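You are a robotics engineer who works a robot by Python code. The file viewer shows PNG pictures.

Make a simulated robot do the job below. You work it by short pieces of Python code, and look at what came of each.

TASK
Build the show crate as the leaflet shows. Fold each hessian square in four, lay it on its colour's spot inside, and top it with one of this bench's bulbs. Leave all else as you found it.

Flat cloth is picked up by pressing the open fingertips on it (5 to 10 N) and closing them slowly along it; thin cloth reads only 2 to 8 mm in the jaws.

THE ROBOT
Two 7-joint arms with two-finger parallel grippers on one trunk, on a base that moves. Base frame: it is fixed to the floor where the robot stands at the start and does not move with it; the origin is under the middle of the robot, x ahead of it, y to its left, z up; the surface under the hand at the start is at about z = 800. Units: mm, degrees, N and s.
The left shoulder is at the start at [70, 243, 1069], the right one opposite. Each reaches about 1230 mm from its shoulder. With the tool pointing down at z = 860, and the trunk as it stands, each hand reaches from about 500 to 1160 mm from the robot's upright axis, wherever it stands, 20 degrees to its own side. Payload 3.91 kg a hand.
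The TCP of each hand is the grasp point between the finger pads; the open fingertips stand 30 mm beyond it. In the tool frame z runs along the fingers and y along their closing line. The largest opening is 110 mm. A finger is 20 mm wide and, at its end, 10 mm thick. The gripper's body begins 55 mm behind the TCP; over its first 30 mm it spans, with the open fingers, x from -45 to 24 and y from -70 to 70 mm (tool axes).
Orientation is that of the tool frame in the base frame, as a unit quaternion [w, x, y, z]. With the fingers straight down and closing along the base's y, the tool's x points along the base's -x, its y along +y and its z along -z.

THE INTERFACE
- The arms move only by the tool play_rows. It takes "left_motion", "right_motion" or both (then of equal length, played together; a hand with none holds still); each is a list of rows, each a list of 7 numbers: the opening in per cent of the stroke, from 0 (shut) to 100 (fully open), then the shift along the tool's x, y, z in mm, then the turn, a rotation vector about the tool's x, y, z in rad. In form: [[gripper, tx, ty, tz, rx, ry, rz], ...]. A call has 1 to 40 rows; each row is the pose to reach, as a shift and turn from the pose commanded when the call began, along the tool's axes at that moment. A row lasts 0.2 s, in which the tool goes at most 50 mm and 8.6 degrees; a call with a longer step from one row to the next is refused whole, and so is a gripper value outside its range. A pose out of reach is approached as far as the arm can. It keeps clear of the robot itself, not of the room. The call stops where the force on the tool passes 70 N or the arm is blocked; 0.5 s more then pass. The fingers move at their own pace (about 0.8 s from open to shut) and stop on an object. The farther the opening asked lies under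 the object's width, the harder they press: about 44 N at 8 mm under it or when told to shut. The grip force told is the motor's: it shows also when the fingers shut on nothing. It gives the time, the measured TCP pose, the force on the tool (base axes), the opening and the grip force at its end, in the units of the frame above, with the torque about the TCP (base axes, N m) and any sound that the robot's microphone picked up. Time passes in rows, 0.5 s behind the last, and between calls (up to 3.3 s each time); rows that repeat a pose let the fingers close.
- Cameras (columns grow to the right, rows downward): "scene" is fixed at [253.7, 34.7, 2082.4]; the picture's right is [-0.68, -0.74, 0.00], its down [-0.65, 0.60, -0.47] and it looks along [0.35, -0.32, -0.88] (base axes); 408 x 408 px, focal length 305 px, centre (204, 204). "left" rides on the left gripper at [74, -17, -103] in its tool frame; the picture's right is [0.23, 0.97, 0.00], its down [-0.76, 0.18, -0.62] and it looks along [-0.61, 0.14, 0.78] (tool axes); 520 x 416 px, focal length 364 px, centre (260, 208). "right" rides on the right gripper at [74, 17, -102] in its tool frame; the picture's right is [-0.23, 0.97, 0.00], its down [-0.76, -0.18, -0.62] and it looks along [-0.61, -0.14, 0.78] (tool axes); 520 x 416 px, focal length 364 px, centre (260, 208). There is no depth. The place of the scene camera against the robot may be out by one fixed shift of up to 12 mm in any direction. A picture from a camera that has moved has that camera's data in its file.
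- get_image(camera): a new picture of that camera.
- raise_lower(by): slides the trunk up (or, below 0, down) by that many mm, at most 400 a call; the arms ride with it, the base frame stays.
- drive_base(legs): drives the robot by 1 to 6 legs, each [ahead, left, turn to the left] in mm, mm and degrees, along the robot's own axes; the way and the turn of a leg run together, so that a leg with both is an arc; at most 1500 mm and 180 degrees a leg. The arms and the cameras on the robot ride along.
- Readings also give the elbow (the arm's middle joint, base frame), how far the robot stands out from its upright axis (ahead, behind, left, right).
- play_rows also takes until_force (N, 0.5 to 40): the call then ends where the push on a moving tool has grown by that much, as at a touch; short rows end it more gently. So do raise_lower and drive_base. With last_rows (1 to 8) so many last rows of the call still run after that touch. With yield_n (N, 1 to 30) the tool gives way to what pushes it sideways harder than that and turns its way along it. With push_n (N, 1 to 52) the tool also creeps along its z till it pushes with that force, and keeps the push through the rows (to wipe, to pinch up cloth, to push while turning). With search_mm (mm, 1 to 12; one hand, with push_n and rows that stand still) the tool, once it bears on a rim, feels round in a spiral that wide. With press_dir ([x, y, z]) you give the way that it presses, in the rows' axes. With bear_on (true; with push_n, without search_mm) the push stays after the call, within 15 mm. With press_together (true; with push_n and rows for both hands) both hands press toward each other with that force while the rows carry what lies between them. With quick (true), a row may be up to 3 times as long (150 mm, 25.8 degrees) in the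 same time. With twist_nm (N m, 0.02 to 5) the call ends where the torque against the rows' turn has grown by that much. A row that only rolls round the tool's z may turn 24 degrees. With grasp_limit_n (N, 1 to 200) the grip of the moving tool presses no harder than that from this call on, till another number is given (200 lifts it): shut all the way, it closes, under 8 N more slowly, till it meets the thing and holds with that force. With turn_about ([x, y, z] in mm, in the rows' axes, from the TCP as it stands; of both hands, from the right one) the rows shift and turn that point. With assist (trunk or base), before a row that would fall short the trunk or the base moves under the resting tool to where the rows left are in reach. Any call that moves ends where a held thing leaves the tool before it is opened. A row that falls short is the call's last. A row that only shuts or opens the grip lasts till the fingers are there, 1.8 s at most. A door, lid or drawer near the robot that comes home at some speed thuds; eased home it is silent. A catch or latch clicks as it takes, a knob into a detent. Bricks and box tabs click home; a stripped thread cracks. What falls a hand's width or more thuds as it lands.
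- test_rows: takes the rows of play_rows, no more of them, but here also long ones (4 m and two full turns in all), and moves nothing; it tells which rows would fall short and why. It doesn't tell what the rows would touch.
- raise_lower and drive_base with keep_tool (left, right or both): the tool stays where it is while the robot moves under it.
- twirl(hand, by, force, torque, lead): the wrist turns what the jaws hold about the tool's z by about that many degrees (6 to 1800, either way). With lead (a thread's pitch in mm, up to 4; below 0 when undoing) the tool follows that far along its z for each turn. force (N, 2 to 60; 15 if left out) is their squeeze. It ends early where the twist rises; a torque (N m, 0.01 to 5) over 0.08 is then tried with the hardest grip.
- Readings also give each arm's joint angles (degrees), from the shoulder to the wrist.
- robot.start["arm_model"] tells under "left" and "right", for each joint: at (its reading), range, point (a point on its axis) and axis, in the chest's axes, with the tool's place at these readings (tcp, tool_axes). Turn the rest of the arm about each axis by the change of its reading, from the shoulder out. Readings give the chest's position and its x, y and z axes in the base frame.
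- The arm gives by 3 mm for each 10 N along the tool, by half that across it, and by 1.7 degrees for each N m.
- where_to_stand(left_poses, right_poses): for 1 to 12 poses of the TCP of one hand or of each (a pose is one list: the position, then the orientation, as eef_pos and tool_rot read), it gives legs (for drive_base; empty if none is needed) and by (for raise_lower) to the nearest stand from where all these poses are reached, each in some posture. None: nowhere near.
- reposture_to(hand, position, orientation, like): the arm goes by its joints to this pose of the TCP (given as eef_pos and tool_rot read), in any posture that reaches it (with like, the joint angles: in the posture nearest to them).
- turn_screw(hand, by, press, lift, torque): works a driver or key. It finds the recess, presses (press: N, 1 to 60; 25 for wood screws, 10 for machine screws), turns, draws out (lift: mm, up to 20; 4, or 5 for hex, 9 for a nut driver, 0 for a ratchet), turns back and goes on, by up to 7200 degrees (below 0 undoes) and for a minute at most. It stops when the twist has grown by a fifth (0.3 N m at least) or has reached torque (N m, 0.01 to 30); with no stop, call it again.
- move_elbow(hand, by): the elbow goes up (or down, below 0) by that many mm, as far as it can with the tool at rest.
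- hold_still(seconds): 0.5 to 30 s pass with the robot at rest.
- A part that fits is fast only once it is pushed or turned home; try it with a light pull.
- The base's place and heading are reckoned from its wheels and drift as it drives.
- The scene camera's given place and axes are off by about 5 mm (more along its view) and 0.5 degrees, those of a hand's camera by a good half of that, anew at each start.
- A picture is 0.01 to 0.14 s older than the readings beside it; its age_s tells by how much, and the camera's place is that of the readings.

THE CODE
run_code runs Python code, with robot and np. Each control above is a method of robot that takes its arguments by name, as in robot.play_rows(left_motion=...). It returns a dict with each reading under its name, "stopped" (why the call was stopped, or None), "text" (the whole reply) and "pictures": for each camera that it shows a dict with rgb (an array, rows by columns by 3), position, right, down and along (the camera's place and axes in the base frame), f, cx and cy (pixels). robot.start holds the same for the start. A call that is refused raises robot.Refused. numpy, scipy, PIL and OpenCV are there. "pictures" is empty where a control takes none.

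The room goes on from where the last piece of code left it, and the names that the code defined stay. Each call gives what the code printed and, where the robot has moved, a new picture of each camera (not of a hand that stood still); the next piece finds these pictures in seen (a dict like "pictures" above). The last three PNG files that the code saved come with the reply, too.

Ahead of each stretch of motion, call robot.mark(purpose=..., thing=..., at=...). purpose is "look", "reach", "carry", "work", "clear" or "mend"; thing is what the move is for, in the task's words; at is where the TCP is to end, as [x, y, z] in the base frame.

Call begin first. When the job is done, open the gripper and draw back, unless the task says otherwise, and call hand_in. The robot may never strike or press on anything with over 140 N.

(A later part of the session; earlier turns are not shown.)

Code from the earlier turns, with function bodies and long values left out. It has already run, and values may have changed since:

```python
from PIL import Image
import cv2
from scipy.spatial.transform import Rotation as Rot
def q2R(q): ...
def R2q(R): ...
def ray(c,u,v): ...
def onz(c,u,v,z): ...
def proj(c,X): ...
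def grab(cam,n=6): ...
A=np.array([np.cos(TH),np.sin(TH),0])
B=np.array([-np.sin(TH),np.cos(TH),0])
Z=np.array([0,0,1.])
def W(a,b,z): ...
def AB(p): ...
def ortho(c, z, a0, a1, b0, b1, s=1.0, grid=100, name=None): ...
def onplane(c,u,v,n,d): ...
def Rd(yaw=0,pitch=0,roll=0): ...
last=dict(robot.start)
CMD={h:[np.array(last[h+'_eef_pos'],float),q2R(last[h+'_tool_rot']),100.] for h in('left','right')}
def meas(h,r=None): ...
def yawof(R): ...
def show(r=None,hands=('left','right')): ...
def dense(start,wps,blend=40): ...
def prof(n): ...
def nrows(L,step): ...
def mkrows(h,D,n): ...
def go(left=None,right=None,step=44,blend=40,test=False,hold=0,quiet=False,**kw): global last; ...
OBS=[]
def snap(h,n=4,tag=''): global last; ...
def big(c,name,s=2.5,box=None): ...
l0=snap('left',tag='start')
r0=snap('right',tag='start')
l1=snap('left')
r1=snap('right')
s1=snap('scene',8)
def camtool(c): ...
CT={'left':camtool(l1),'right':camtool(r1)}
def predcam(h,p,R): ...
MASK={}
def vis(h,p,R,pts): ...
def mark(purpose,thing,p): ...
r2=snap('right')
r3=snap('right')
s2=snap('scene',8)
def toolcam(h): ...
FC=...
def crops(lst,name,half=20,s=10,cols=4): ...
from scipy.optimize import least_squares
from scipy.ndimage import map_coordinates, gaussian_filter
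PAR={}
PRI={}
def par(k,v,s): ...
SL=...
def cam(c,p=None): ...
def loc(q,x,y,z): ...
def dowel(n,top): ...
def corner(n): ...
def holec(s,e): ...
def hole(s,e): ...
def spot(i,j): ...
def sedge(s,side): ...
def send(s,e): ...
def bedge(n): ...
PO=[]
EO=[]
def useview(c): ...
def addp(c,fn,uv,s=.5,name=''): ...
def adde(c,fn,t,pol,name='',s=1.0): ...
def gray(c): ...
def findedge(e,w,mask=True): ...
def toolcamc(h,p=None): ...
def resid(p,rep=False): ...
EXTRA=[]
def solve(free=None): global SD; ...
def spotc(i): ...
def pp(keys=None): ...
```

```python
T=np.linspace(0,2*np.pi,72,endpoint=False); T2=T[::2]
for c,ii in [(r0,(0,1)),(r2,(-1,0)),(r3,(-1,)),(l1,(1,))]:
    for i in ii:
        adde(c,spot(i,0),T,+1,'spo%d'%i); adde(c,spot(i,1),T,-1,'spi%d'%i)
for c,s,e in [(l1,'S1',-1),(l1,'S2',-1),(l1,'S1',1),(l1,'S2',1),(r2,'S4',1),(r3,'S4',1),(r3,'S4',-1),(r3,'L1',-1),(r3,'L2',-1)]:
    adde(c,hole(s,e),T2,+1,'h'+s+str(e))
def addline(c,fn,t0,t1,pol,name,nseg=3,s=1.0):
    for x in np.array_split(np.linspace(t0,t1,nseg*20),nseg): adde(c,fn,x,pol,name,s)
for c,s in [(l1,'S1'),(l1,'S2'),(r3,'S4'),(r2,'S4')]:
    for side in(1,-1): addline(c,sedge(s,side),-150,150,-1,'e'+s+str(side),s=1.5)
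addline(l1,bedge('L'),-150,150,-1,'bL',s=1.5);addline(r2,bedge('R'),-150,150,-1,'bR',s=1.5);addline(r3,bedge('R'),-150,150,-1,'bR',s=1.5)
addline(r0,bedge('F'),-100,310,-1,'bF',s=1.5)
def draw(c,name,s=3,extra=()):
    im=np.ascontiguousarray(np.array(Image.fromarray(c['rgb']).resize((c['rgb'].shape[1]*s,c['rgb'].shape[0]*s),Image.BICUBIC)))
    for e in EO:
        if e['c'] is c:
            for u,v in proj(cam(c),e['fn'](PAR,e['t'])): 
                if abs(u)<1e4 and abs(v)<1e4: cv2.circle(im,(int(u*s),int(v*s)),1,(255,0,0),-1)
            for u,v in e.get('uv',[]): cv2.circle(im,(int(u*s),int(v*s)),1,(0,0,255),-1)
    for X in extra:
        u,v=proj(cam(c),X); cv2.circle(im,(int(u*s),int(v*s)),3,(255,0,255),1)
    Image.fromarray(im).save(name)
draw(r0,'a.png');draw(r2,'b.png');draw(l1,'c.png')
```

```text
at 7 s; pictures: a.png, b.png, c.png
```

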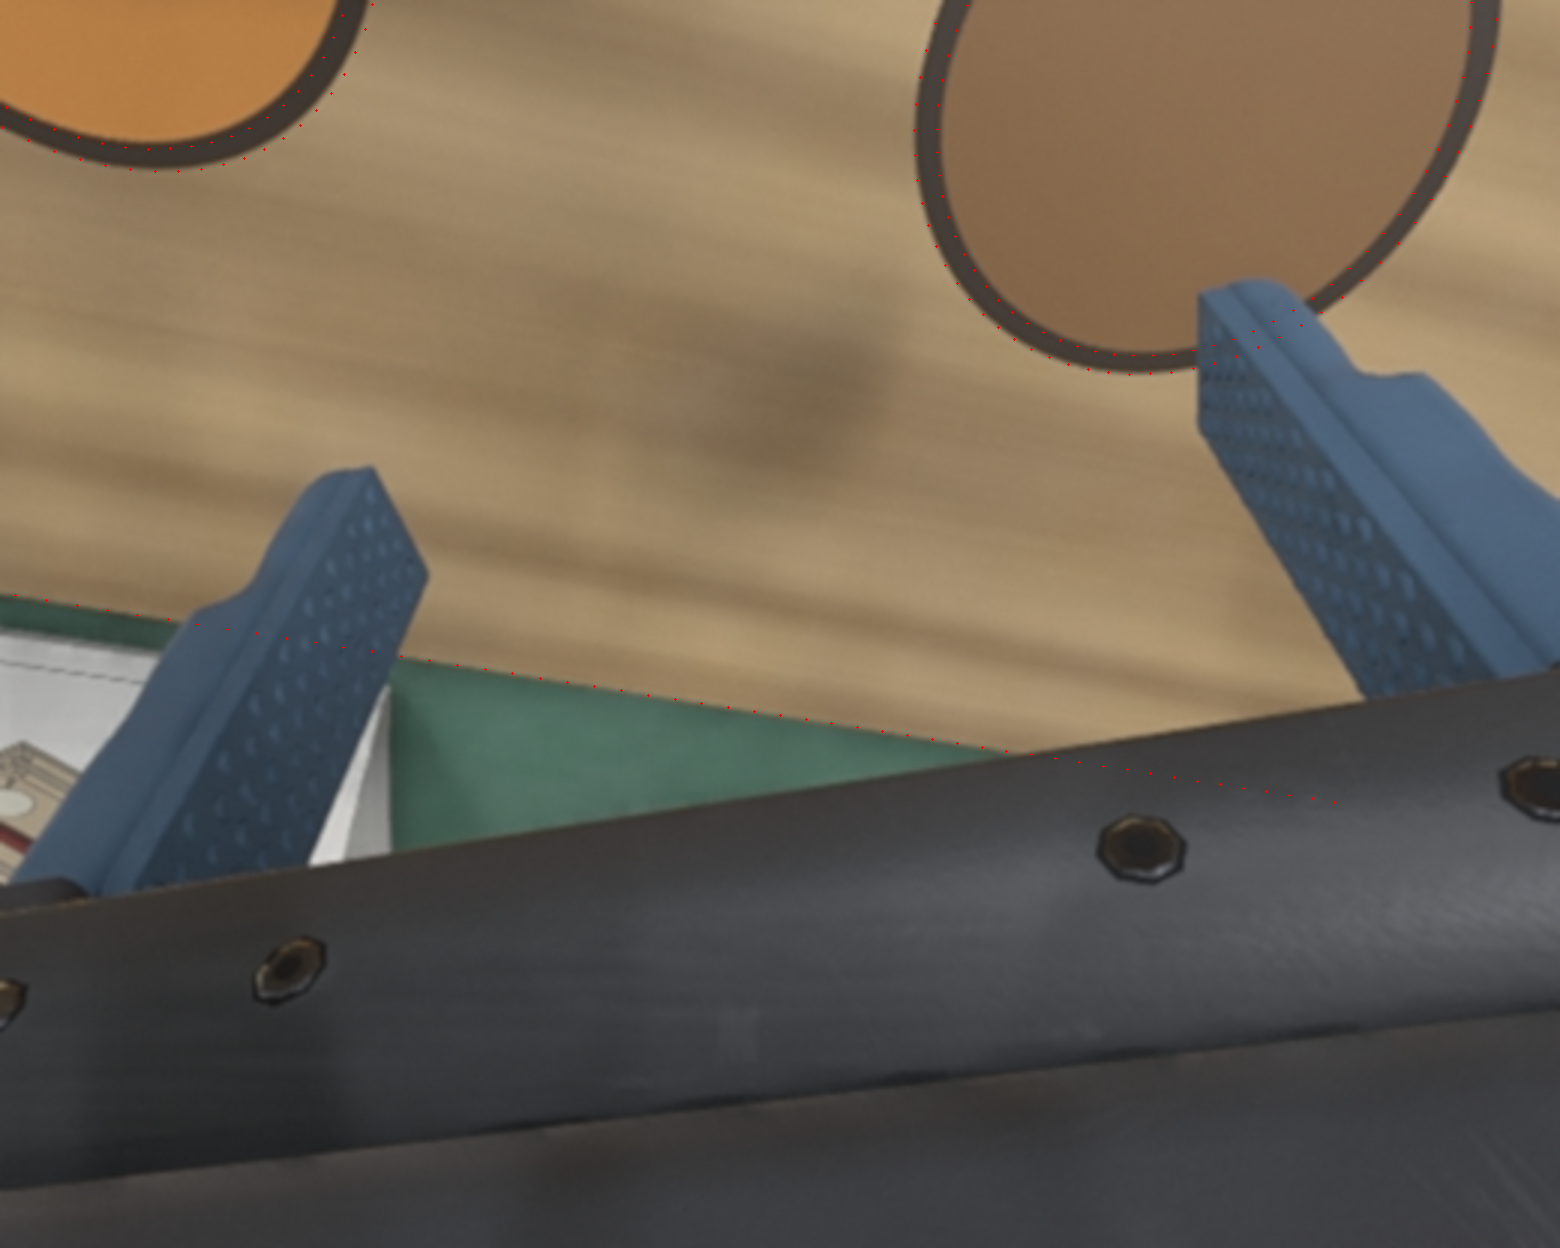

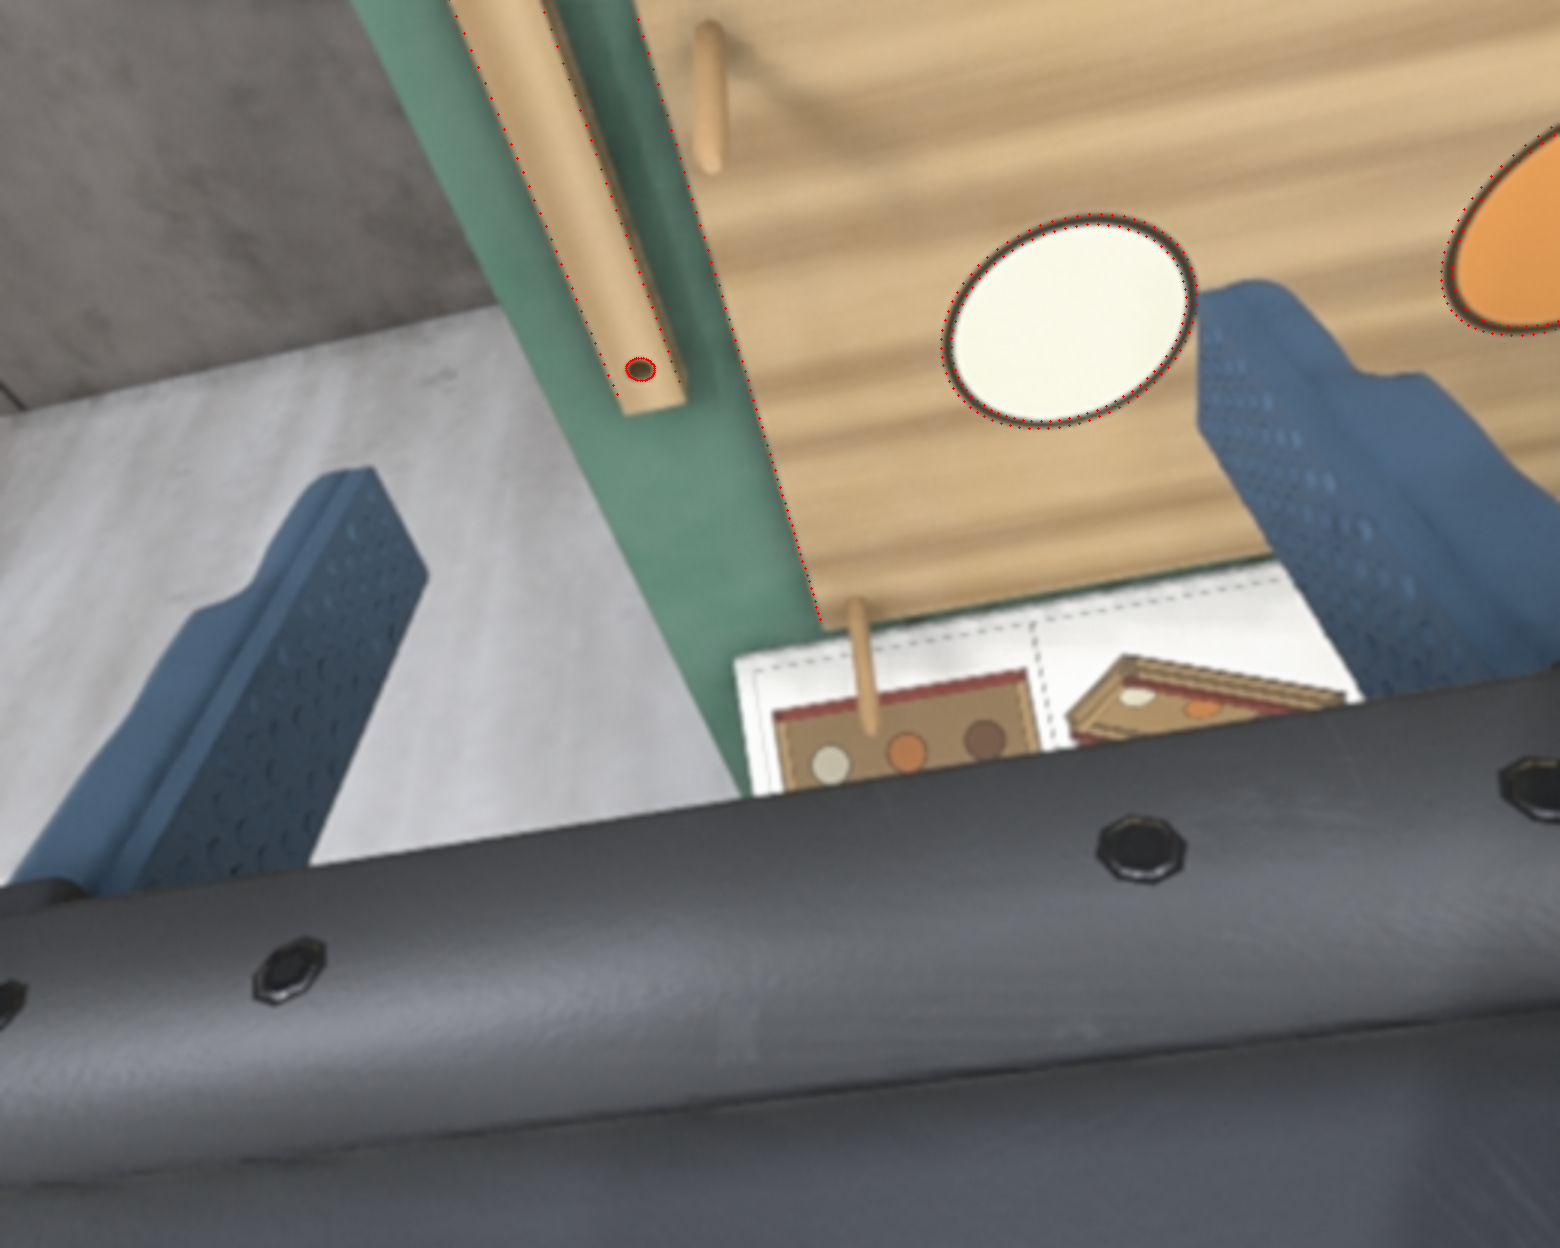

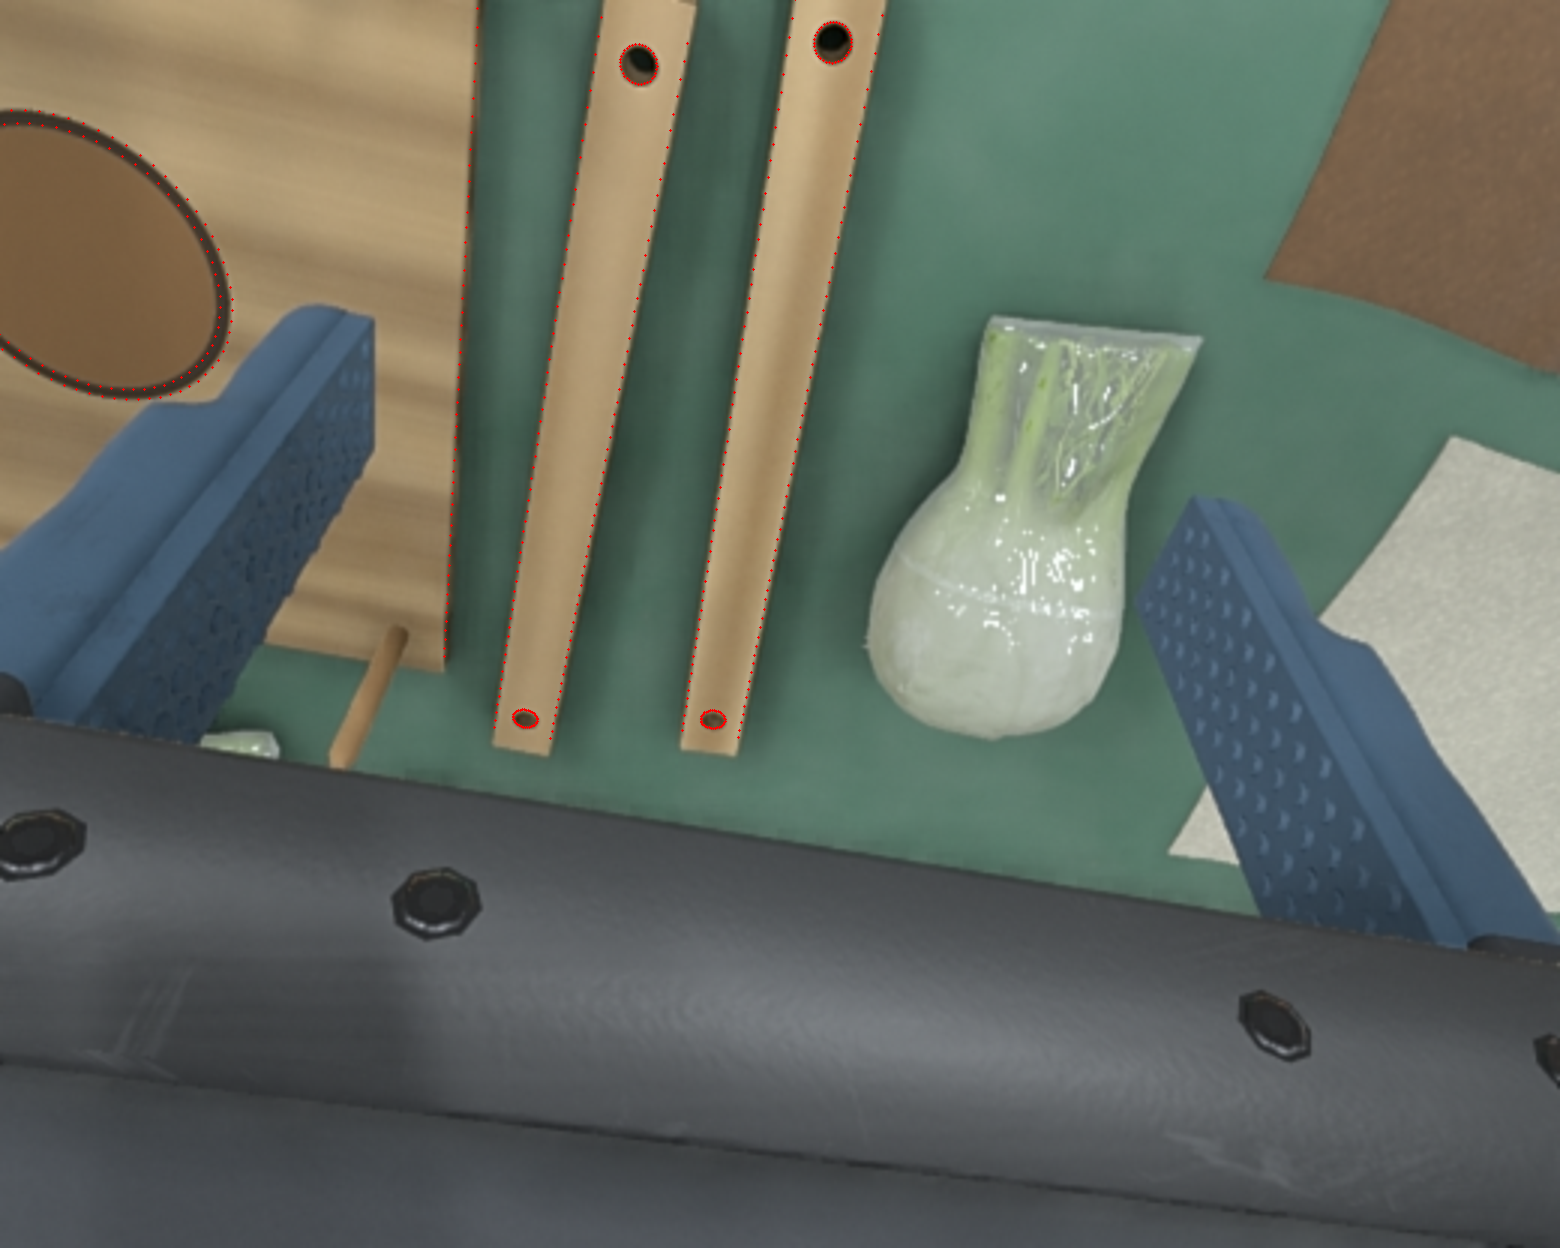

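```python
def freept(k,c,uv,z=802):
    if k not in PAR: par(k,AB(onz(cam(c),uv[0],uv[1],z)),[30,30,5])
    addp(c,lambda p:W(*p[k]),uv,.6,k)
crops([(l0,(236,49)),(l0,(293,149)),(l1,(422,92)),(l1,(484,146))],'d.png')
for it,w in enumerate((4,2,2)):
    for e in EO: findedge(e,w)
    print(solve())
resid(PAR,True); pp()
```

```text
48.35652122036899
36.52398623463425
36.789440049074294
P 5 NRb [0.03 0.15]
P 5 NRt [ 0.02 -0.17]
P 5 FRb [ 0.04 -0.68]
P 5 FRt [0.06 0.09]
P 6 NRb [ 0.   -0.26]
P 6 NRt [0.05 0.18]
P 3 FRt [-0.55 -0.33]
P 2 FLb [-0.16 -0.43]
P 2 FLt [0.25 0.58]
P 2 cFL [-0.42  0.48]
P 6 cNR [-0.14  0.46]
P 5 cFR [0.16 0.11]
P 2 S1-1 [0.19 0.49]
P 2 S2-1 [0.03 0.63]
P 2 S11 [0.31 0.17]
P 2 S21 [0.14 0.39]
P 5 S41 [0.19 0.51]
P 6 S41 [0.08 0.27]
P 6 S4-1 [0.17 0.6 ]
P 6 L1-1 [0.1  0.42]
P 6 L2-1 [0.36 0.33]
P 4 S1-1 [-0.22 -0.27]
P 4 S2-1 [0.1  0.13]
P 4 S3-1 [0.03 0.1 ]
P 4 S31 [-0.04 -0.12]
P 4 S41 [ 0.2  -0.05]
P 4 S4-1 [0.06 0.01]
P 4 L11 [-0.02  0.01]
P 4 L1-1 [-0.09 -0.01]
P 4 L21 [ 0.13 -0.06]
P 4 L2-1 [ 0.01 -0.16]
P 4 R11 [-0.09  0.03]
P 4 R1-1 [ 0.08 -0.05]
P 4 R21 [-0.07  0.01]
P 4 R2-1 [ 0.06 -0.02]
P 4 spot1 [-0.    0.17]
P 4 spot0 [0.03 0.12]
P 4 spot-1 [-0.16  0.14]
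E 1 spo0 18 mean -0.10 sd 0.07
E 1 spi0 17 mean 0.12 sd 0.07
E 1 spo1 37 mean -0.13 sd 0.07
E 1 spi1 36 mean 0.11 sd 0.08
E 5 spo-1 60 mean 0.20 sd 0.10
E 5 spi-1 62 mean -0.30 sd 0.07
E 5 spo0 30 mean 0.16 sd 0.08
E 5 spi0 29 mean -0.17 sd 0.07
E 6 spo-1 22 mean 0.22 sd 0.07
E 6 spi-1 22 mean -0.23 sd 0.06
E 2 spo1 32 mean 0.00 sd 0.08
E 2 spi1 40 mean 0.05 sd 0.07
E 2 hS1-1 36 mean -0.23 sd 0.13
E 2 hS2-1 36 mean -0.18 sd 0.13
E 2 hS11 36 mean -0.03 sd 0.08
E 2 hS21 36 mean -0.02 sd 0.12
E 5 hS41 36 mean 0.20 sd 0.07
E 6 hS41 36 mean 0.19 sd 0.07
E 6 hS4-1 36 mean 0.12 sd 0.19
E 6 hL1-1 36 mean 0.12 sd 0.07
E 6 hL2-1 36 mean 0.01 sd 0.14
E 2 eS11 20 mean 0.03 sd 0.12
E 2 eS11 20 mean 0.05 sd 0.11
E 2 eS11 20 mean 0.01 sd 0.10
E 2 eS1-1 20 mean 0.18 sd 0.14
E 2 eS1-1 20 mean 0.09 sd 0.12
E 2 eS1-1 20 mean 0.03 sd 0.12
E 2 eS21 20 mean -0.04 sd 0.09
E 2 eS21 20 mean 0.02 sd 0.10
E 2 eS21 20 mean 0.07 sd 0.13
E 2 eS2-1 19 mean -0.05 sd 0.08
E 2 eS2-1 20 mean -0.05 sd 0.09
E 2 eS2-1 20 mean -0.07 sd 0.10
E 6 eS41 20 mean -0.22 sd 0.09
E 6 eS41 20 mean -0.24 sd 0.11
E 6 eS41 19 mean -0.26 sd 0.16
E 6 eS4-1 20 mean -0.02 sd 0.06
E 6 eS4-1 20 mean -0.06 sd 0.09
E 6 eS4-1 20 mean -0.08 sd 0.07
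E 5 eS41 20 mean 0.16 sd 0.07
E 5 eS41 9 mean 0.20 sd 0.07
E 5 eS4-1 10 mean 0.13 sd 0.05
E 5 eS4-1 20 mean 0.02 sd 0.04
E 2 bL 20 mean 0.07 sd 0.15
E 2 bL 20 mean -0.00 sd 0.11
E 2 bL 11 mean -0.03 sd 0.11
E 5 bR 20 mean 0.19 sd 0.09
E 5 bR 20 mean 0.05 sd 0.07
E 5 bR 20 mean 0.00 sd 0.09
E 6 bR 20 mean -0.10 sd 0.07
E 6 bR 14 mean -0.21 sd 0.08
E 1 bF 4 mean -0.01 sd 0.04
E 1 bF 16 mean 0.00 sd 0.09
E 1 bF 7 mean 0.02 sd 0.47
F right [-0.22  0.01]
F right [ 0.33 -0.03]
F right [0.04 0.18]
F right [-0.18 -0.2 ]
F left [0.22 0.25]
F left [-0.23 -0.1 ]
F left [ 0.29 -0.33]
F left [-0.3   0.05]
cleft [-0.94 -2.9   0.49 -0.06 -0.27 -0.3 ] [0.39 0.55 1.09 0.12 0.11 0.08]
cright [-1.11  0.66  0.11 -0.16  0.31 -0.21] [0.27 0.49 1.06 0.1  0.08 0.05]
cscene [ 1.080e+00 -1.850e+00 -1.158e+01  1.000e-02  1.600e-01 -9.000e-02] [4.78 6.87 3.43 0.28 0.2  0.12]
base [ 7.7095e+02 -4.3386e+02  1.3000e-01] [0.86 0.35 0.06]
zb [811.9] [1.1]
zs [817.53] [1.31]
zt [892.22] [1.06]
z0 [800.] [5.]
hs [140.07 300.09] [0.3  0.36]
bh [159.53 320.15] [0.42 0.35]
sp [  0.66 191.45] [0.31 0.27]
sr [49.79 45.26] [0.08 0.08]
hr [5.28] [0.05]
sw [13.23] [0.06]
so [20.] [2.]
fin [ 9.59 55.89 29.62] [0.13 0.44 0.7 ]
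S1 [804.32 -69.27  -2.05] [0.96 0.5  0.09]
S2 [ 7.8496e+02 -3.0000e-01  3.6800e+00] [0.95 0.55 0.09]
S3 [ 8.7111e+02  6.6319e+02 -1.7000e-01] [3.11 3.37 0.5 ]
S4 [ 6.0431e+02 -7.9309e+02  7.0000e-02] [0.93 0.52 0.07]
L1 [ 573.74 -430.58   89.88] [1.26 0.47 0.2 ]
L2 [ 519.2  -359.53   90.68] [1.24 0.5  0.2 ]
R1 [ 467.09 -373.53   90.05] [1.58 1.54 0.26]
R2 [1030.4   182.26   89.74] [2.7  2.32 0.34]
v5 [ 0.22  0.08  0.02  0.   -0.01  0.01] [0.33 0.32 0.32 0.04 0.04 0.03]
v6 [-0.02 -0.03  0.16 -0.   -0.01 -0.  ] [0.35 0.35 0.36 0.04 0.04 0.04]
v3 [-0.28 -0.06 -0.09  0.    0.01 -0.01] [0.4  0.38 0.39 0.04 0.04 0.04]
v2 [ 0.02 -0.03  0.02 -0.01 -0.   -0.  ] [0.37 0.37 0.38 0.04 0.04 0.04]
v1 [ 0.06  0.06 -0.12  0.   -0.    0.01] [0.34 0.34 0.36 0.04 0.04 0.04]
at 7 s; pictures: d.png
```

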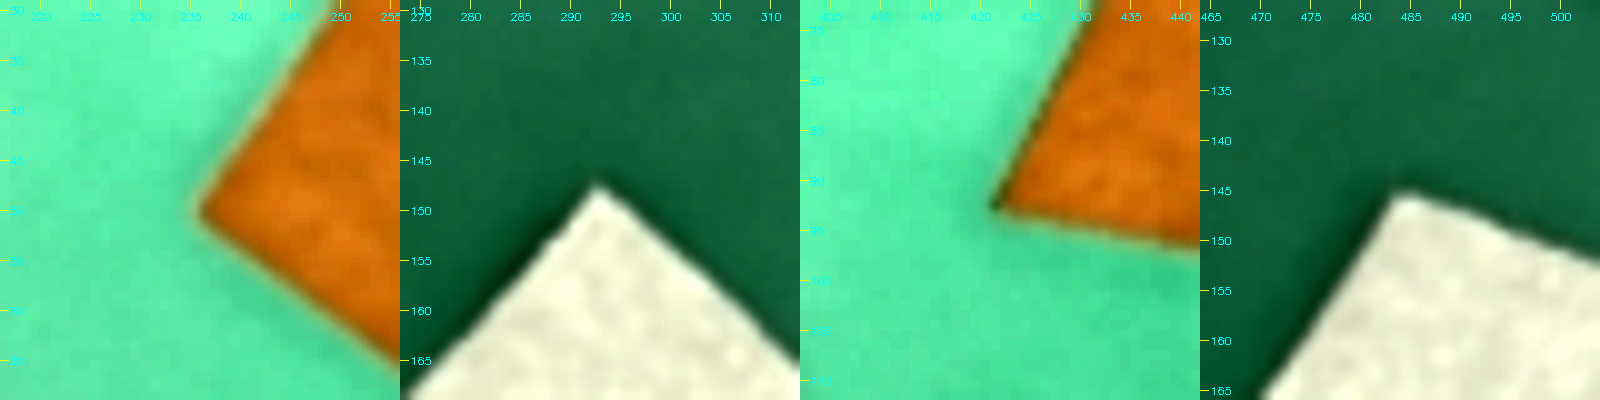

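```python
freept('kB',l0,(235.3,50.3));freept('kB',l1,(421.0,92.9));freept('kW',l0,(292.7,147.3));freept('kW',l1,(483.8,145.0))
PRI['hs']=(np.array([140,300.]),np.array([.1,.1]));PRI['sp']=(np.array([0,190.]),np.array([.5,5]))
EXTRA[:]=[lambda p:(p['zs']-p['zb']-6)/.3]
print(solve()); pp(['cleft','cright','base','zb','zs','zt','S1','S2','S4','kB','kW'])
for c in OBS:
    if c['hand']!='scene':
        t,M=camtool(c); U,_,Vt=np.linalg.svd(M); print(c['id'],c['hand'],t.round(2),np.degrees(Rot.from_matrix(U@Vt@CT[c['hand']][1].T).as_rotvec()).round(3))
print(last['text'])
```

```text
37.75004629127908
cleft [-0.93 -2.88  0.22 -0.06 -0.27 -0.3 ] [0.37 0.52 0.98 0.11 0.11 0.07]
cright [-1.07  0.67 -0.11 -0.16  0.3  -0.21] [0.27 0.46 0.96 0.09 0.08 0.05]
base [ 7.7091e+02 -4.3389e+02  1.3000e-01] [0.67 0.34 0.05]
zb [812.08] [0.94]
zs [818.] [0.96]
zt [892.26] [0.94]
S1 [804.01 -69.31  -2.06] [0.65 0.38 0.08]
S2 [ 7.8468e+02 -3.8000e-01  3.6800e+00] [0.66 0.39 0.08]
S4 [ 6.0402e+02 -7.9301e+02  7.0000e-02] [0.74 0.4  0.07]
kB [685.37 158.61 799.97] [1.05 0.94 2.57]
kW [724.25 258.08 802.07] [1.44 1.82 2.99]
0 left [  73.6   -16.59 -103.43] [ 0.063  0.087 -0.025]
1 right [  73.07   17.45 -102.25] [-0.014 -0.06  -0.004]
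2 left [  73.96  -16.77 -103.25] [ 0.  0. -0.]
3 right [  73.24   17.75 -102.23] [0. 0. 0.]
5 right [  73.43   17.49 -102.15] [-0.032 -0.091 -0.039]
6 right [  73.22   17.76 -102.27] [ 0.037 -0.013 -0.03 ]
time_s: 7.1
left_eef_pos: [588.0, -295.8, 1076.9]
left_tool_rot: [-0.001, 0.217, 0.976, 0.0]
left_wrist_force: [0.1, -0.2, 0.2]
left_wrist_torque: [0.02, 0.02, 0.0]
left_finger_gap: 110.0
left_grasp_force: 0.1
left_joint angles: [102.1, -0.1, -80.2, 93.7, 102.7, -98.4, 70.7]
left_elbow: [597.0, 205.0, 1188.0]
right_eef_pos: [104.8, -900.0, 1069.8]
right_tool_rot: [0.002, 0.217, 0.976, 0.0]
right_wrist_force: [0.1, -0.3, 0.0]
right_wrist_torque: [0.04, 0.01, 0.0]
right_finger_gap: 110.0
right_grasp_force: 0.0
right_joint angles: [67.5, 142.8, -68.4, 106.9, 109.0, -91.3, -7.2]
right_elbow: [-304.0, -597.0, 1238.0]
right joints allow a turn about the tool's z of: [180.0, -170.0]
trunk travel left (down, up): [-514.0, 426.0]
robot x, y, heading: [-3.3, 0.2, -0.2]
stands out: [690.0, 390.0, 300.0, 970.0]
chest position: [4.2, -6.3, 1067.9]
chest axes: [[1.0, 0.0001, -0.004], [-0.0001, 1.0, 0.0059], [0.004, -0.0059, 1.0]]
at 7 s; pictures: none, as the robot has not moved
```

```python
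def ortn(M):
    U,_,Vt=np.linalg.svd(M); return U@Vt
MT={}
def updmount():
    for h in('left','right'):
        L=[camtool(c) for c in OBS if c['hand']==h]; MT[h]=ortn(np.mean([m for t,m in L],0))
updmount()
def pose(h):
    c=robot.get_image(camera=h)['pictures'][h]
    return np.array(last[h+'_eef_pos'],float), ortn(np.stack([c['right'],c['down'],c['along']],1))@MT[h].T
def sync(*hs):
    for h in hs or('left','right'):
        CMD[h][0],CMD[h][1]=pose(h)
def pr(h):
    p,R=pose(h); print(h,AB(p).round(2),'yaw %.2f'%yawof(R),'z',np.degrees(AB(R[:,2])[:2]).round(2))
sync()
gl=loc(PAR['S1'],0,0,833.); Rl=Rd(PAR['S1'][2]); gr=loc(PAR['S4'],-32,0,833.); Rr=Rd(PAR['S4'][2])
mark('reach','short slats',gl)
go(left=[(gl+Z*75,Rl,38),(gl,Rl,38)],right=[(gr+Z*75,Rr,37),(gr,Rr,37)],step=40,blend=30)
pr('left');pr('right')
l2=snap('left');r4=snap('right'); big(l2,'l.png',2);big(r4,'r.png',2)
```

```text
left ab [805.  -69.1 833.3] yaw -1.82 zax [ 0.003 -0.004 -1.   ] F [0.  0.1 0.3] T [-0.01  0.    0.  ] gap 41.7 gf 0.1 J [88.9, -11.9, -93.1, 70.4, 89.6, -86.2, 55.5] elb [ 495.  336. 1057.]
right ab [ 571.8 -792.9  832.3] yaw 0.04 zax [-0.005  0.005 -1.   ] F [0.  0.1 0.1] T [-0.02 -0.01  0.  ] gap 41.0 gf 0.1 J [70.6, 128.7, -90.0, 100.8, 99.4, -72.7, -4.3] elb [  90. -717. 1173.]
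t 9.5 stopped None base [-3.3, 0.2, -0.2] trunk [-514.0, 426.0] []
left [805.01 -69.06 833.3 ] yaw -1.85 z [ 0.25 -0.14]
right [ 571.79 -792.95  832.3 ] yaw -0.01 z [-0.31  0.32]
at 10 s; pictures: scene, right, left, l.png, r.png
```

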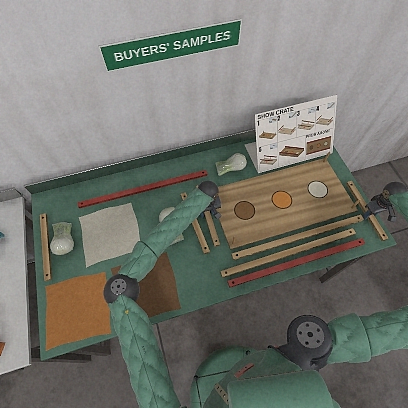

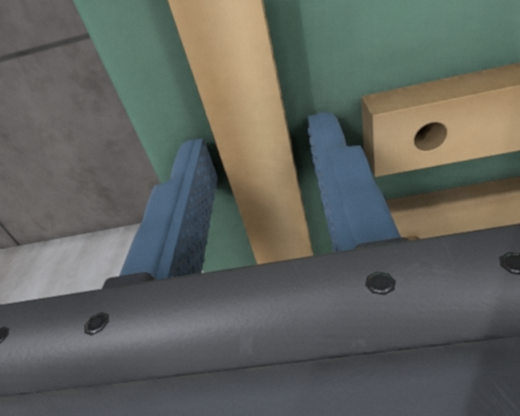

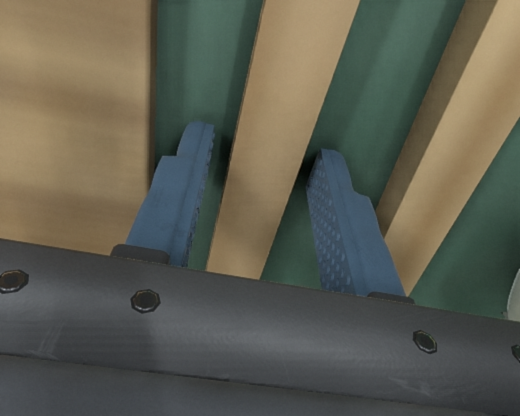

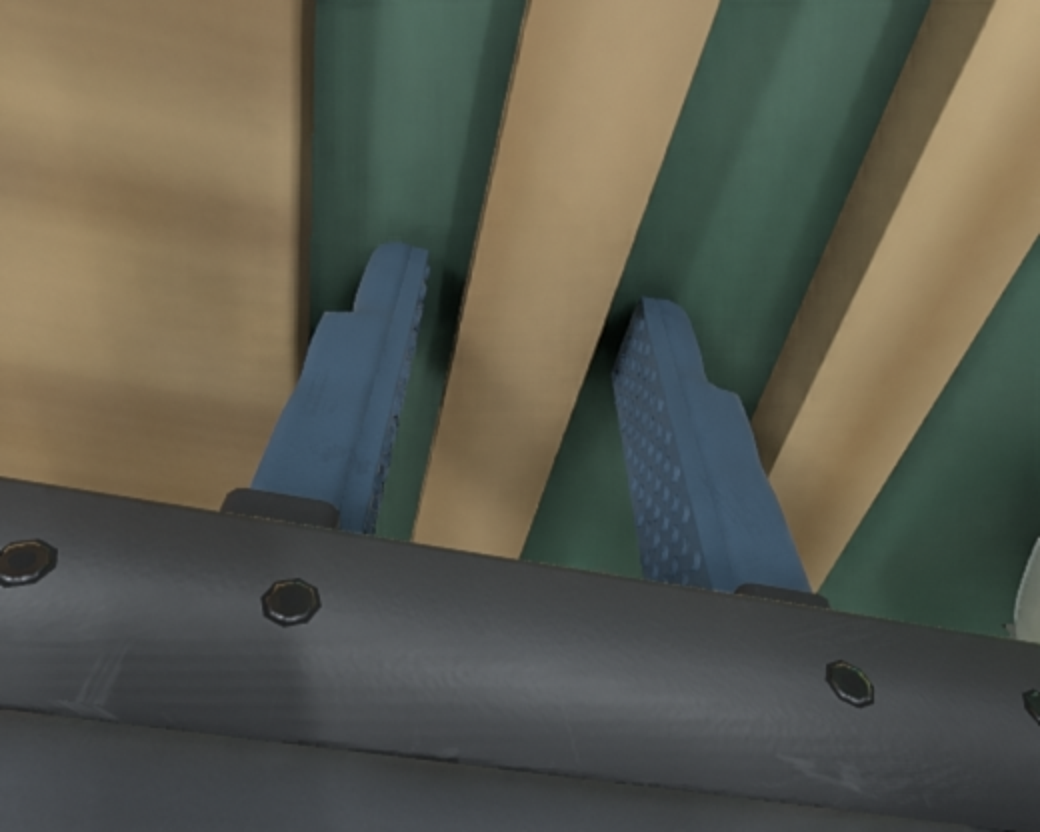

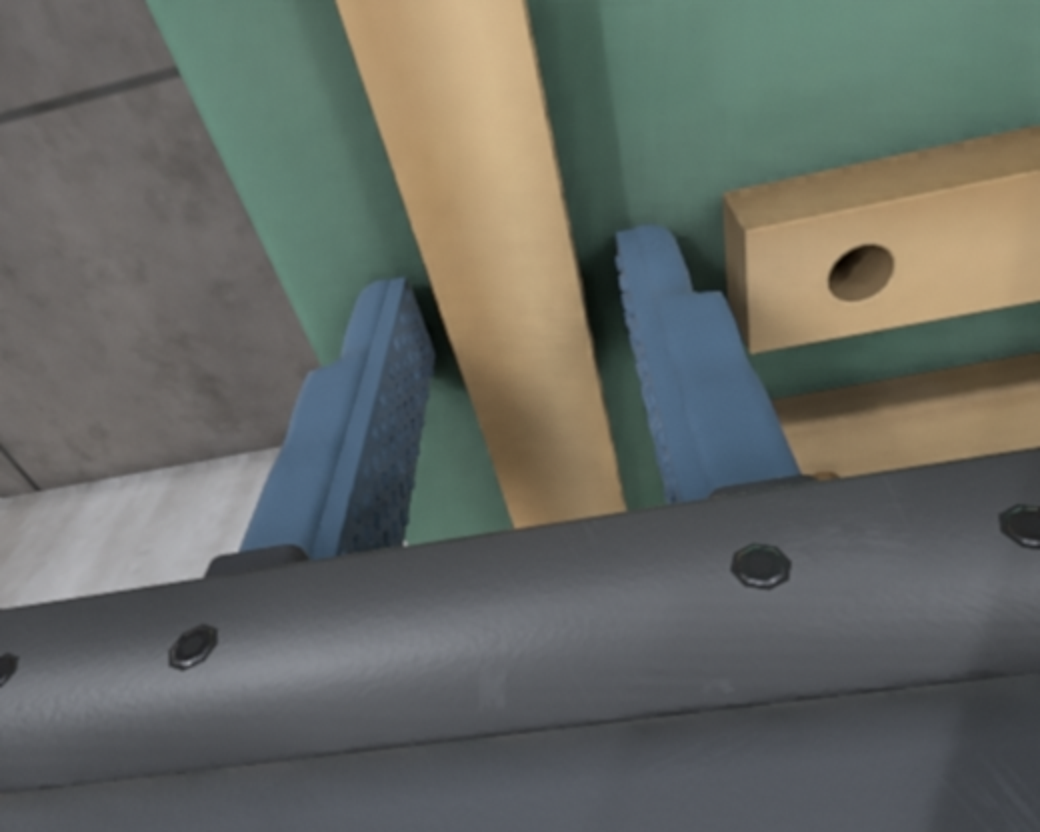

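```python
nomask=np.zeros((416,520),np.uint8)
bodyL=np.zeros((416,520),np.uint8); cv2.fillPoly(bodyL,[np.array([(0,238),(520,319),(520,416),(0,416)])],1)
BODY={'left':bodyL,'right':np.ascontiguousarray(bodyL[:,::-1])}
l2['mask']=BODY['left']; r4['mask']=BODY['right']
n0=len(EO)
addline(l2,sedge('S1',1),-45,55,-1,'eS1+',2,1.5); addline(l2,sedge('S2',1),-90,10,-1,'eS2+',2,1.5)
addline(r4,sedge('S4',-1),-85,10,-1,'eS4-',2,1.5); addline(r4,sedge('S4',1),-10,85,-1,'eS4+',2,1.5)
adde(r4,hole('L1',-1),T2,1,'hL1',1.5); addline(r4,sedge('L1',-1),-315,-285,-1,'eL1',1,1.5)
for w in (4,2):
    for e in EO[n0:]: findedge(e,w)
    print(solve())
def rep(n0):
    for e in EO[n0:]:
        if len(e['tt'])>2:
            d=((proj(cam(e['c']),e['fn'](PAR,e['tt']))-e['uv'])*e['n']).sum(1); print(e['c']['id'],e['name'],len(d),'%.2f %.2f'%(d.mean(),d.std()),end=' | ')
    print()
rep(n0); pp(['cleft','cright','base','zb','zs','zt','S1','S2','S4','L1','sw'])
mark('reach','short slats',gl)
go(left=[(None,None,0)],right=[(None,None,0)],hold=2)
pr('left');pr('right')
l3=snap('left');r5=snap('right')
```

```text
53.00983687951836
53.3523169598368
8 eS1+ 20 -0.03 0.08 | 8 eS1+ 20 0.07 0.13 | 8 eS2+ 14 -0.05 0.06 | 8 eS2+ 20 0.01 0.06 | 9 eS4- 20 0.11 0.19 | 9 eS4- 20 0.16 0.26 | 9 eS4+ 20 0.13 0.33 | 9 eS4+ 20 0.14 0.50 | 9 hL1 36 -0.68 0.26 | 9 eL1 20 0.09 0.06 | 
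cleft [-0.74 -2.72  0.33 -0.01 -0.33 -0.29] [0.32 0.5  0.96 0.09 0.09 0.07]
cright [-1.04  0.84 -0.16 -0.12  0.27 -0.19] [0.25 0.44 0.94 0.08 0.07 0.05]
base [ 7.7076e+02 -4.3401e+02  1.0000e-01] [0.64 0.27 0.05]
zb [812.02] [0.93]
zs [817.83] [0.93]
zt [892.22] [0.93]
S1 [803.97 -69.53  -2.08] [0.64 0.3  0.08]
S2 [ 7.8465e+02 -5.5000e-01  3.6500e+00] [0.65 0.33 0.08]
S4 [ 6.0377e+02 -7.9302e+02  5.0000e-02] [0.66 0.31 0.07]
L1 [ 573.35 -430.54   89.86] [1.12 0.33 0.19]
sw [13.13] [0.04]
left ab [804.7 -69.1 833.6] yaw -1.82 zax [ 0.002 -0.002 -1.   ] F [-0.2  0.1  0. ] T [-0.01 -0.04  0.  ] gap 25.0 gf 44.4 J [88.9, -11.9, -93.1, 70.4, 89.6, -86.3, 55.5] elb [ 495.  336. 1057.]
right ab [ 571.7 -793.   832.5] yaw 0.04 zax [ 0.002  0.002 -1.   ] F [-0.3 -0.4  0.2] T [ 0.01 -0.06 -0.04] gap 25.0 gf 44.6 J [70.7, 128.8, -90.1, 101.0, 99.2, -72.4, -4.2] elb [  88. -717. 1172.]
t 10.7 stopped None base [-3.3, 0.2, -0.2] trunk [-514.0, 426.0] []
left [804.69 -69.1  833.6 ] yaw -1.85 z [ 0.14 -0.08]
right [ 571.69 -792.99  832.5 ] yaw -0.01 z [0.09 0.15]
at 11 s; pictures: scene, right, left
```

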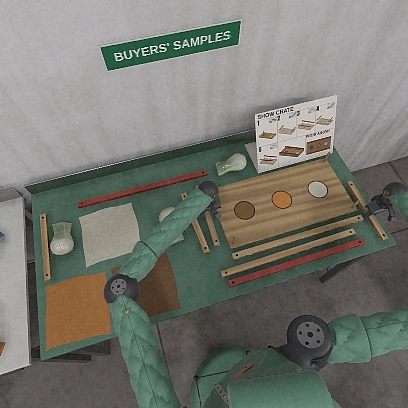

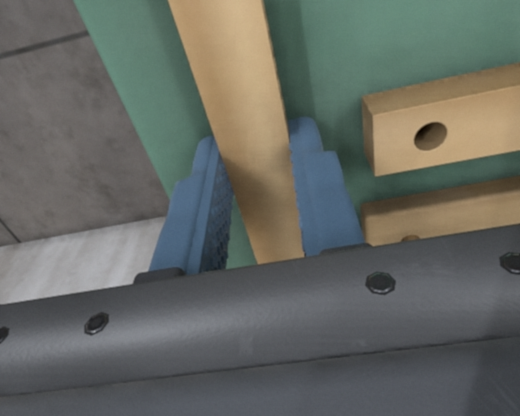

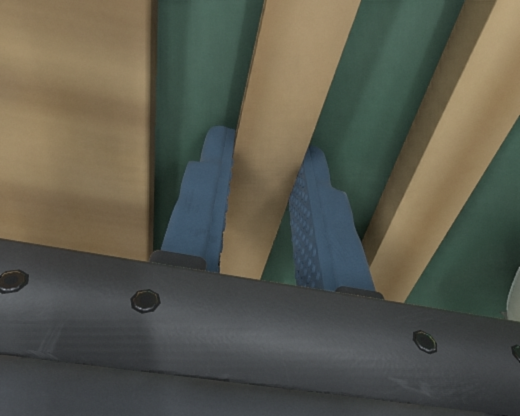

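```python
HELD={}
def Ryaw(y):
    t=np.radians(y); f=A*np.cos(t)+B*np.sin(t); return np.stack([f,np.cross(Z,f),Z],1)
def took(h,s):
    p,R=pose(h); c=loc(PAR[s],0,0,PAR['zs'][0]-18)   # middle of underside
    t=R.T@(c-p); Rs=R.T@Ryaw(PAR[s][2])
    yw=np.arctan(Rs[1,0]/Rs[0,0]); print(h,s,'in tool',t.round(2),'yaw',np.degrees(yw).round(2))
    Rs=Rot.from_rotvec([0,0,-yw]).as_matrix()@Rs; t[1]=0
    HELD[h]=[s,t,Rs]
def toolfor(h,c,yaw):
    s,t,Rs=HELD[h]; R=Ryaw(yaw)@Rs.T; return c-R@t,R
def seat(side,z):
    q=PAR['base']; x,y,dy={'L':(0,300,0),'R':(0,-300,0),'N':(-140,0,90),'F':(140,0,90)}[side]
    return loc(q,x,y,z),q[2]+dy
def holes(h,P=None):
    s,t,Rs=HELD[h]; p,R=P or pose(h); d=PAR['hs'][SL[s][3]]
    return [p+R@(t+Rs@np.array([e*d,0,0])) for e in(-1,1)]
def err(h,side):
    H=holes(h); ds={'L':('NL','FL'),'R':('NR','FR'),'N':('NR','NL'),'F':('FR','FL')}[side]
    out=[AB(x-dowel(n,1)(PAR)) for x,n in zip(H,ds)]
    print(h,'hole-tip',{n:o.round(1).tolist() for n,o in zip(ds,out)}); return out
took('left','S1');took('right','S4'); sync()
pl,Rl=toolfor('left',*seat('L',900)); pq,Rr=toolfor('right',*seat('R',900))
wl=[(CMD['left'][0]+Z*115,None,0),(pl+Z*12,Rl,0),(pl,Rl,0)]; wr=[(CMD['right'][0]+Z*120,None,0),(pq+Z*18,Rr,0),(pq,Rr,0)]
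go(left=wl,right=wr,test=True)
mark('carry','short slats',pl)
go(left=wl,right=wr,step=36,blend=22)
err('left','L');err('right','R')
l4=snap('left');r6=snap('right');s3=snap('scene',8)
ortho(s3,918,560,1000,-850,0,2.0,name='o.png');
```

```text
left S1 in tool [ 0.8  -0.41 33.77] yaw 0.23
right S4 in tool [-32.03  -0.11  32.71] yaw -0.06
9 rows: every row is in reach
left ab [ 771.1 -134.   934.3] yaw -0.29 zax [-0.002 -0.002 -1.   ] F [ 0.  -0.3 -0.8] T [0.03 0.   0.  ] gap 25.0 gf 43.9 J [94.9, -15.9, -88.3, 71.6, 94.2, -91.3, 62.3] elb [ 499.  298. 1114.]
right ab [ 739.8 -733.   932. ] yaw 0.04 zax [-0.001  0.004 -1.   ] F [-0.   0.1 -0.9] T [-0.01  0.    0.  ] gap 25.0 gf 43.7 J [63.8, 114.4, -70.1, 91.2, 100.3, -85.0, 3.3] elb [ 230. -720. 1165.]
t 13.2 stopped None base [-3.3, 0.2, -0.2] trunk [-514.0, 426.0] []
left hole-tip {'NL': [0.0, 1.0, 8.8], 'FL': [0.0, -1.0, 7.8]}
right hole-tip {'NR': [0.5, 1.3, 7.2], 'FR': [0.5, 0.8, 7.0]}
at 13 s; pictures: scene, right, left, o.png
```

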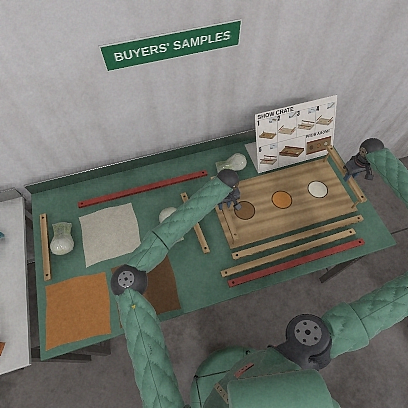

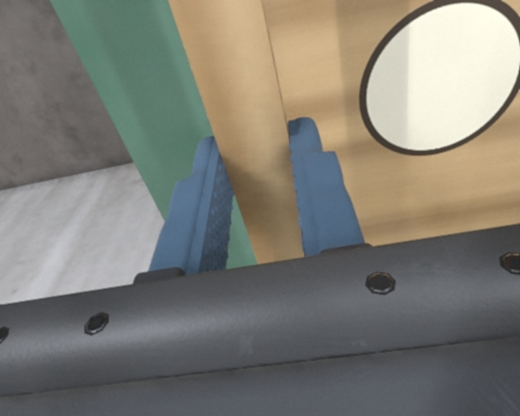

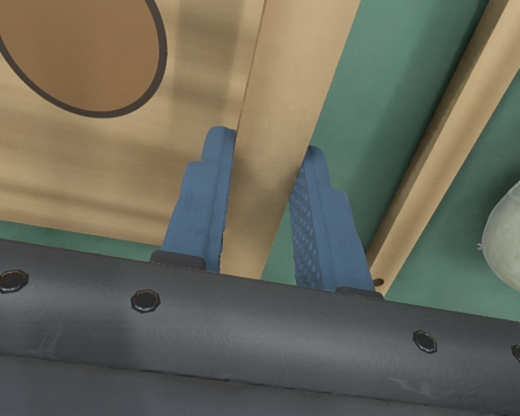

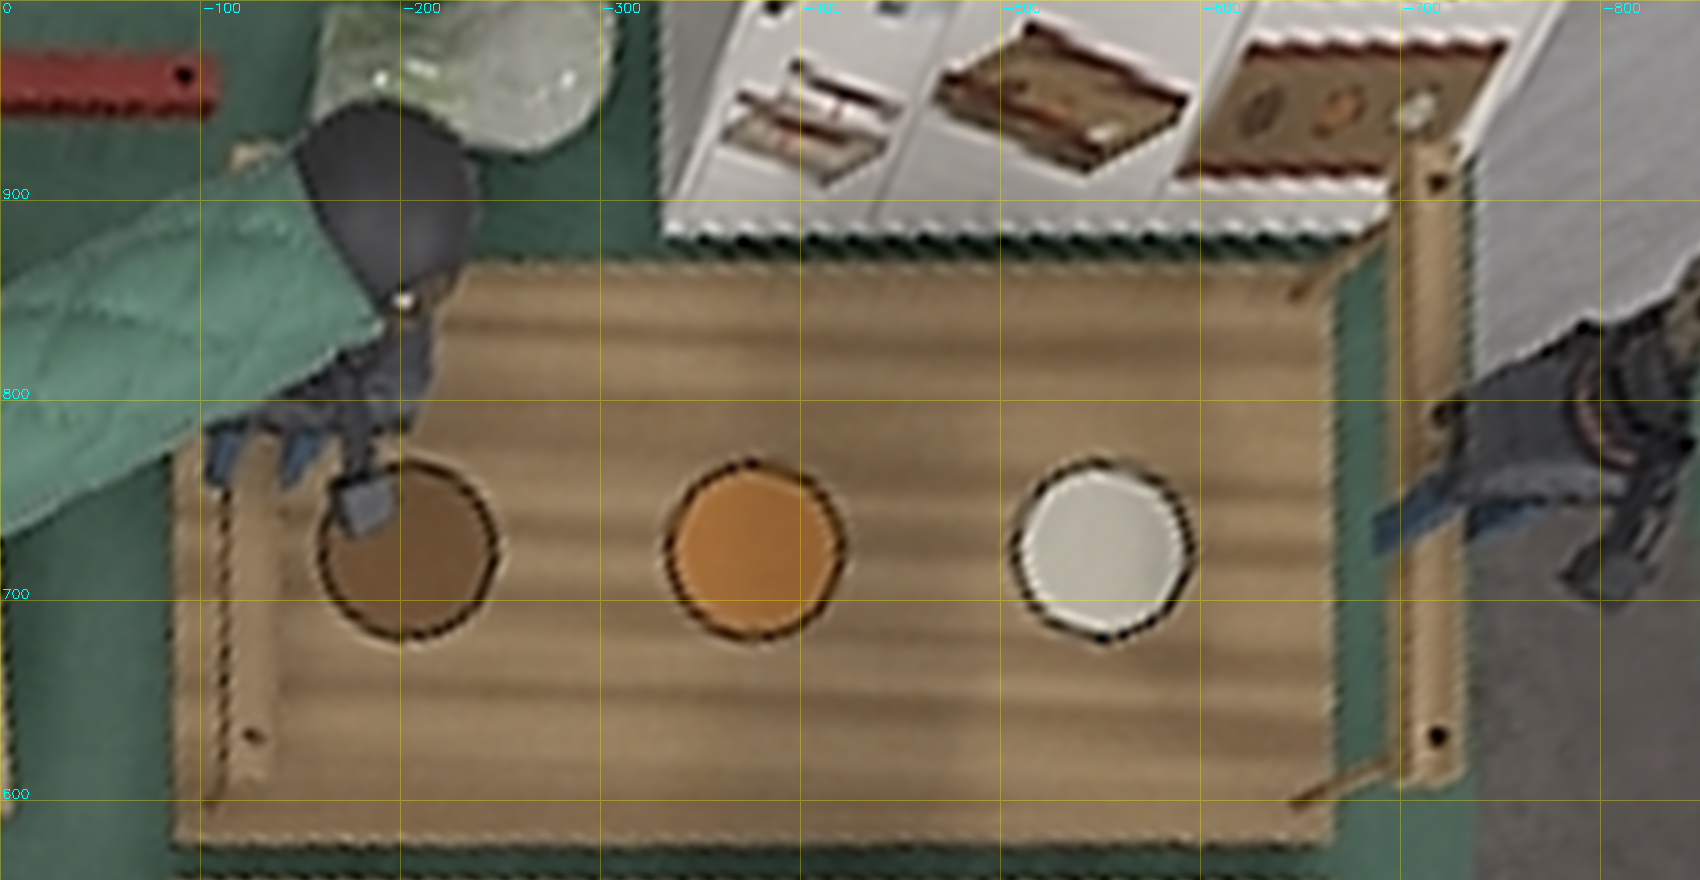

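```python
def heldcheck(c,h):
    s,t,Rs=HELD[h]; R=ortn(np.stack([c['right'],c['down'],c['along']],1))@MT[h].T; p=c['tp']
    side=1 if h=='left' else -1   # tool y side of the silhouette edge
    top=(t+Rs@np.array([0,0,18.]))[2]
    sg=side
    fn=lambda P,tt:p+np.stack([sg*tt,np.full_like(tt,sg*13.0),np.full_like(tt,top)],1)@R.T
    xs=np.r_[np.linspace(-42,-22,15),np.linspace(16,54,25)]
    e=dict(c=dict(c,mask=BODY[h]),fn=fn,t=xs*sg,pol=-1); findedge(e,5)
    tc=toolcamc(h); Q=np.array([onz(tc,u,v,top) for u,v in e['uv']])
    k=np.polyfit(Q[:,0],Q[:,1],1); print(h,'edge y %.2f yaw %.2f n %d sd %.2f'%(k[1],np.degrees(k[0]),len(Q),(np.polyval(k,Q[:,0])-Q[:,1]).std()))
for c,h in((l3,'left'),(l4,'left'),(r5,'right'),(r6,'right')): heldcheck(c,h)
n0=len(EO)
l4['mask']=BODY['left'];r6['mask']=BODY['right']
for c,i in((l4,1),(r6,-1)): adde(c,spot(i,0),T,1,'spo');adde(c,spot(i,1),T,-1,'spi')
addline(l4,bedge('F'),120,240,-1,'bF',2,1.5)
for e in EO[n0:]: findedge(e,4)
rep(n0)
print(solve()); rep(n0); pp(['cleft','cright','base','zb','zt','S1','S4','v%d'%l4['id'],'v%d'%r6['id']])
```

```text
left edge y 12.79 yaw 0.25 n 40 sd 0.05
left edge y 12.76 yaw 0.21 n 40 sd 0.21
right edge y -12.84 yaw -0.07 n 40 sd 0.06
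right edge y -12.85 yaw 0.01 n 34 sd 0.06
12 spo 37 -0.19 0.21 | 12 spi 38 0.19 0.11 | 13 spo 47 0.16 0.38 | 13 spi 57 -0.11 0.47 | 12 bF 19 0.22 0.11 | 12 bF 20 0.25 0.10 | 
56.699811404616256
12 spo 37 -0.20 0.10 | 12 spi 38 0.15 0.10 | 13 spo 47 0.08 0.06 | 13 spi 57 -0.13 0.09 | 12 bF 19 0.02 0.11 | 12 bF 20 0.05 0.10 | 
cleft [-0.74 -2.76  0.38 -0.03 -0.33 -0.29] [0.29 0.49 0.94 0.09 0.08 0.06]
cright [-1.06  0.87 -0.06 -0.11  0.28 -0.19] [0.24 0.44 0.92 0.07 0.06 0.04]
base [ 7.7075e+02 -4.3394e+02  1.1000e-01] [0.61 0.23 0.04]
zb [812.04] [0.91]
zt [892.24] [0.92]
S1 [803.99 -69.49  -2.08] [0.61 0.28 0.08]
S4 [ 6.0380e+02 -7.9295e+02  5.0000e-02] [0.62 0.29 0.06]
v12 [ 0.01 -0.04  0.04 -0.   -0.    0.  ] [0.28 0.28 0.34 0.04 0.04 0.04]
v13 [-0.03 -0.16 -0.15 -0.01  0.01 -0.  ] [0.3  0.27 0.32 0.04 0.04 0.04]
at 13 s; pictures: none, as the robot has not moved
```

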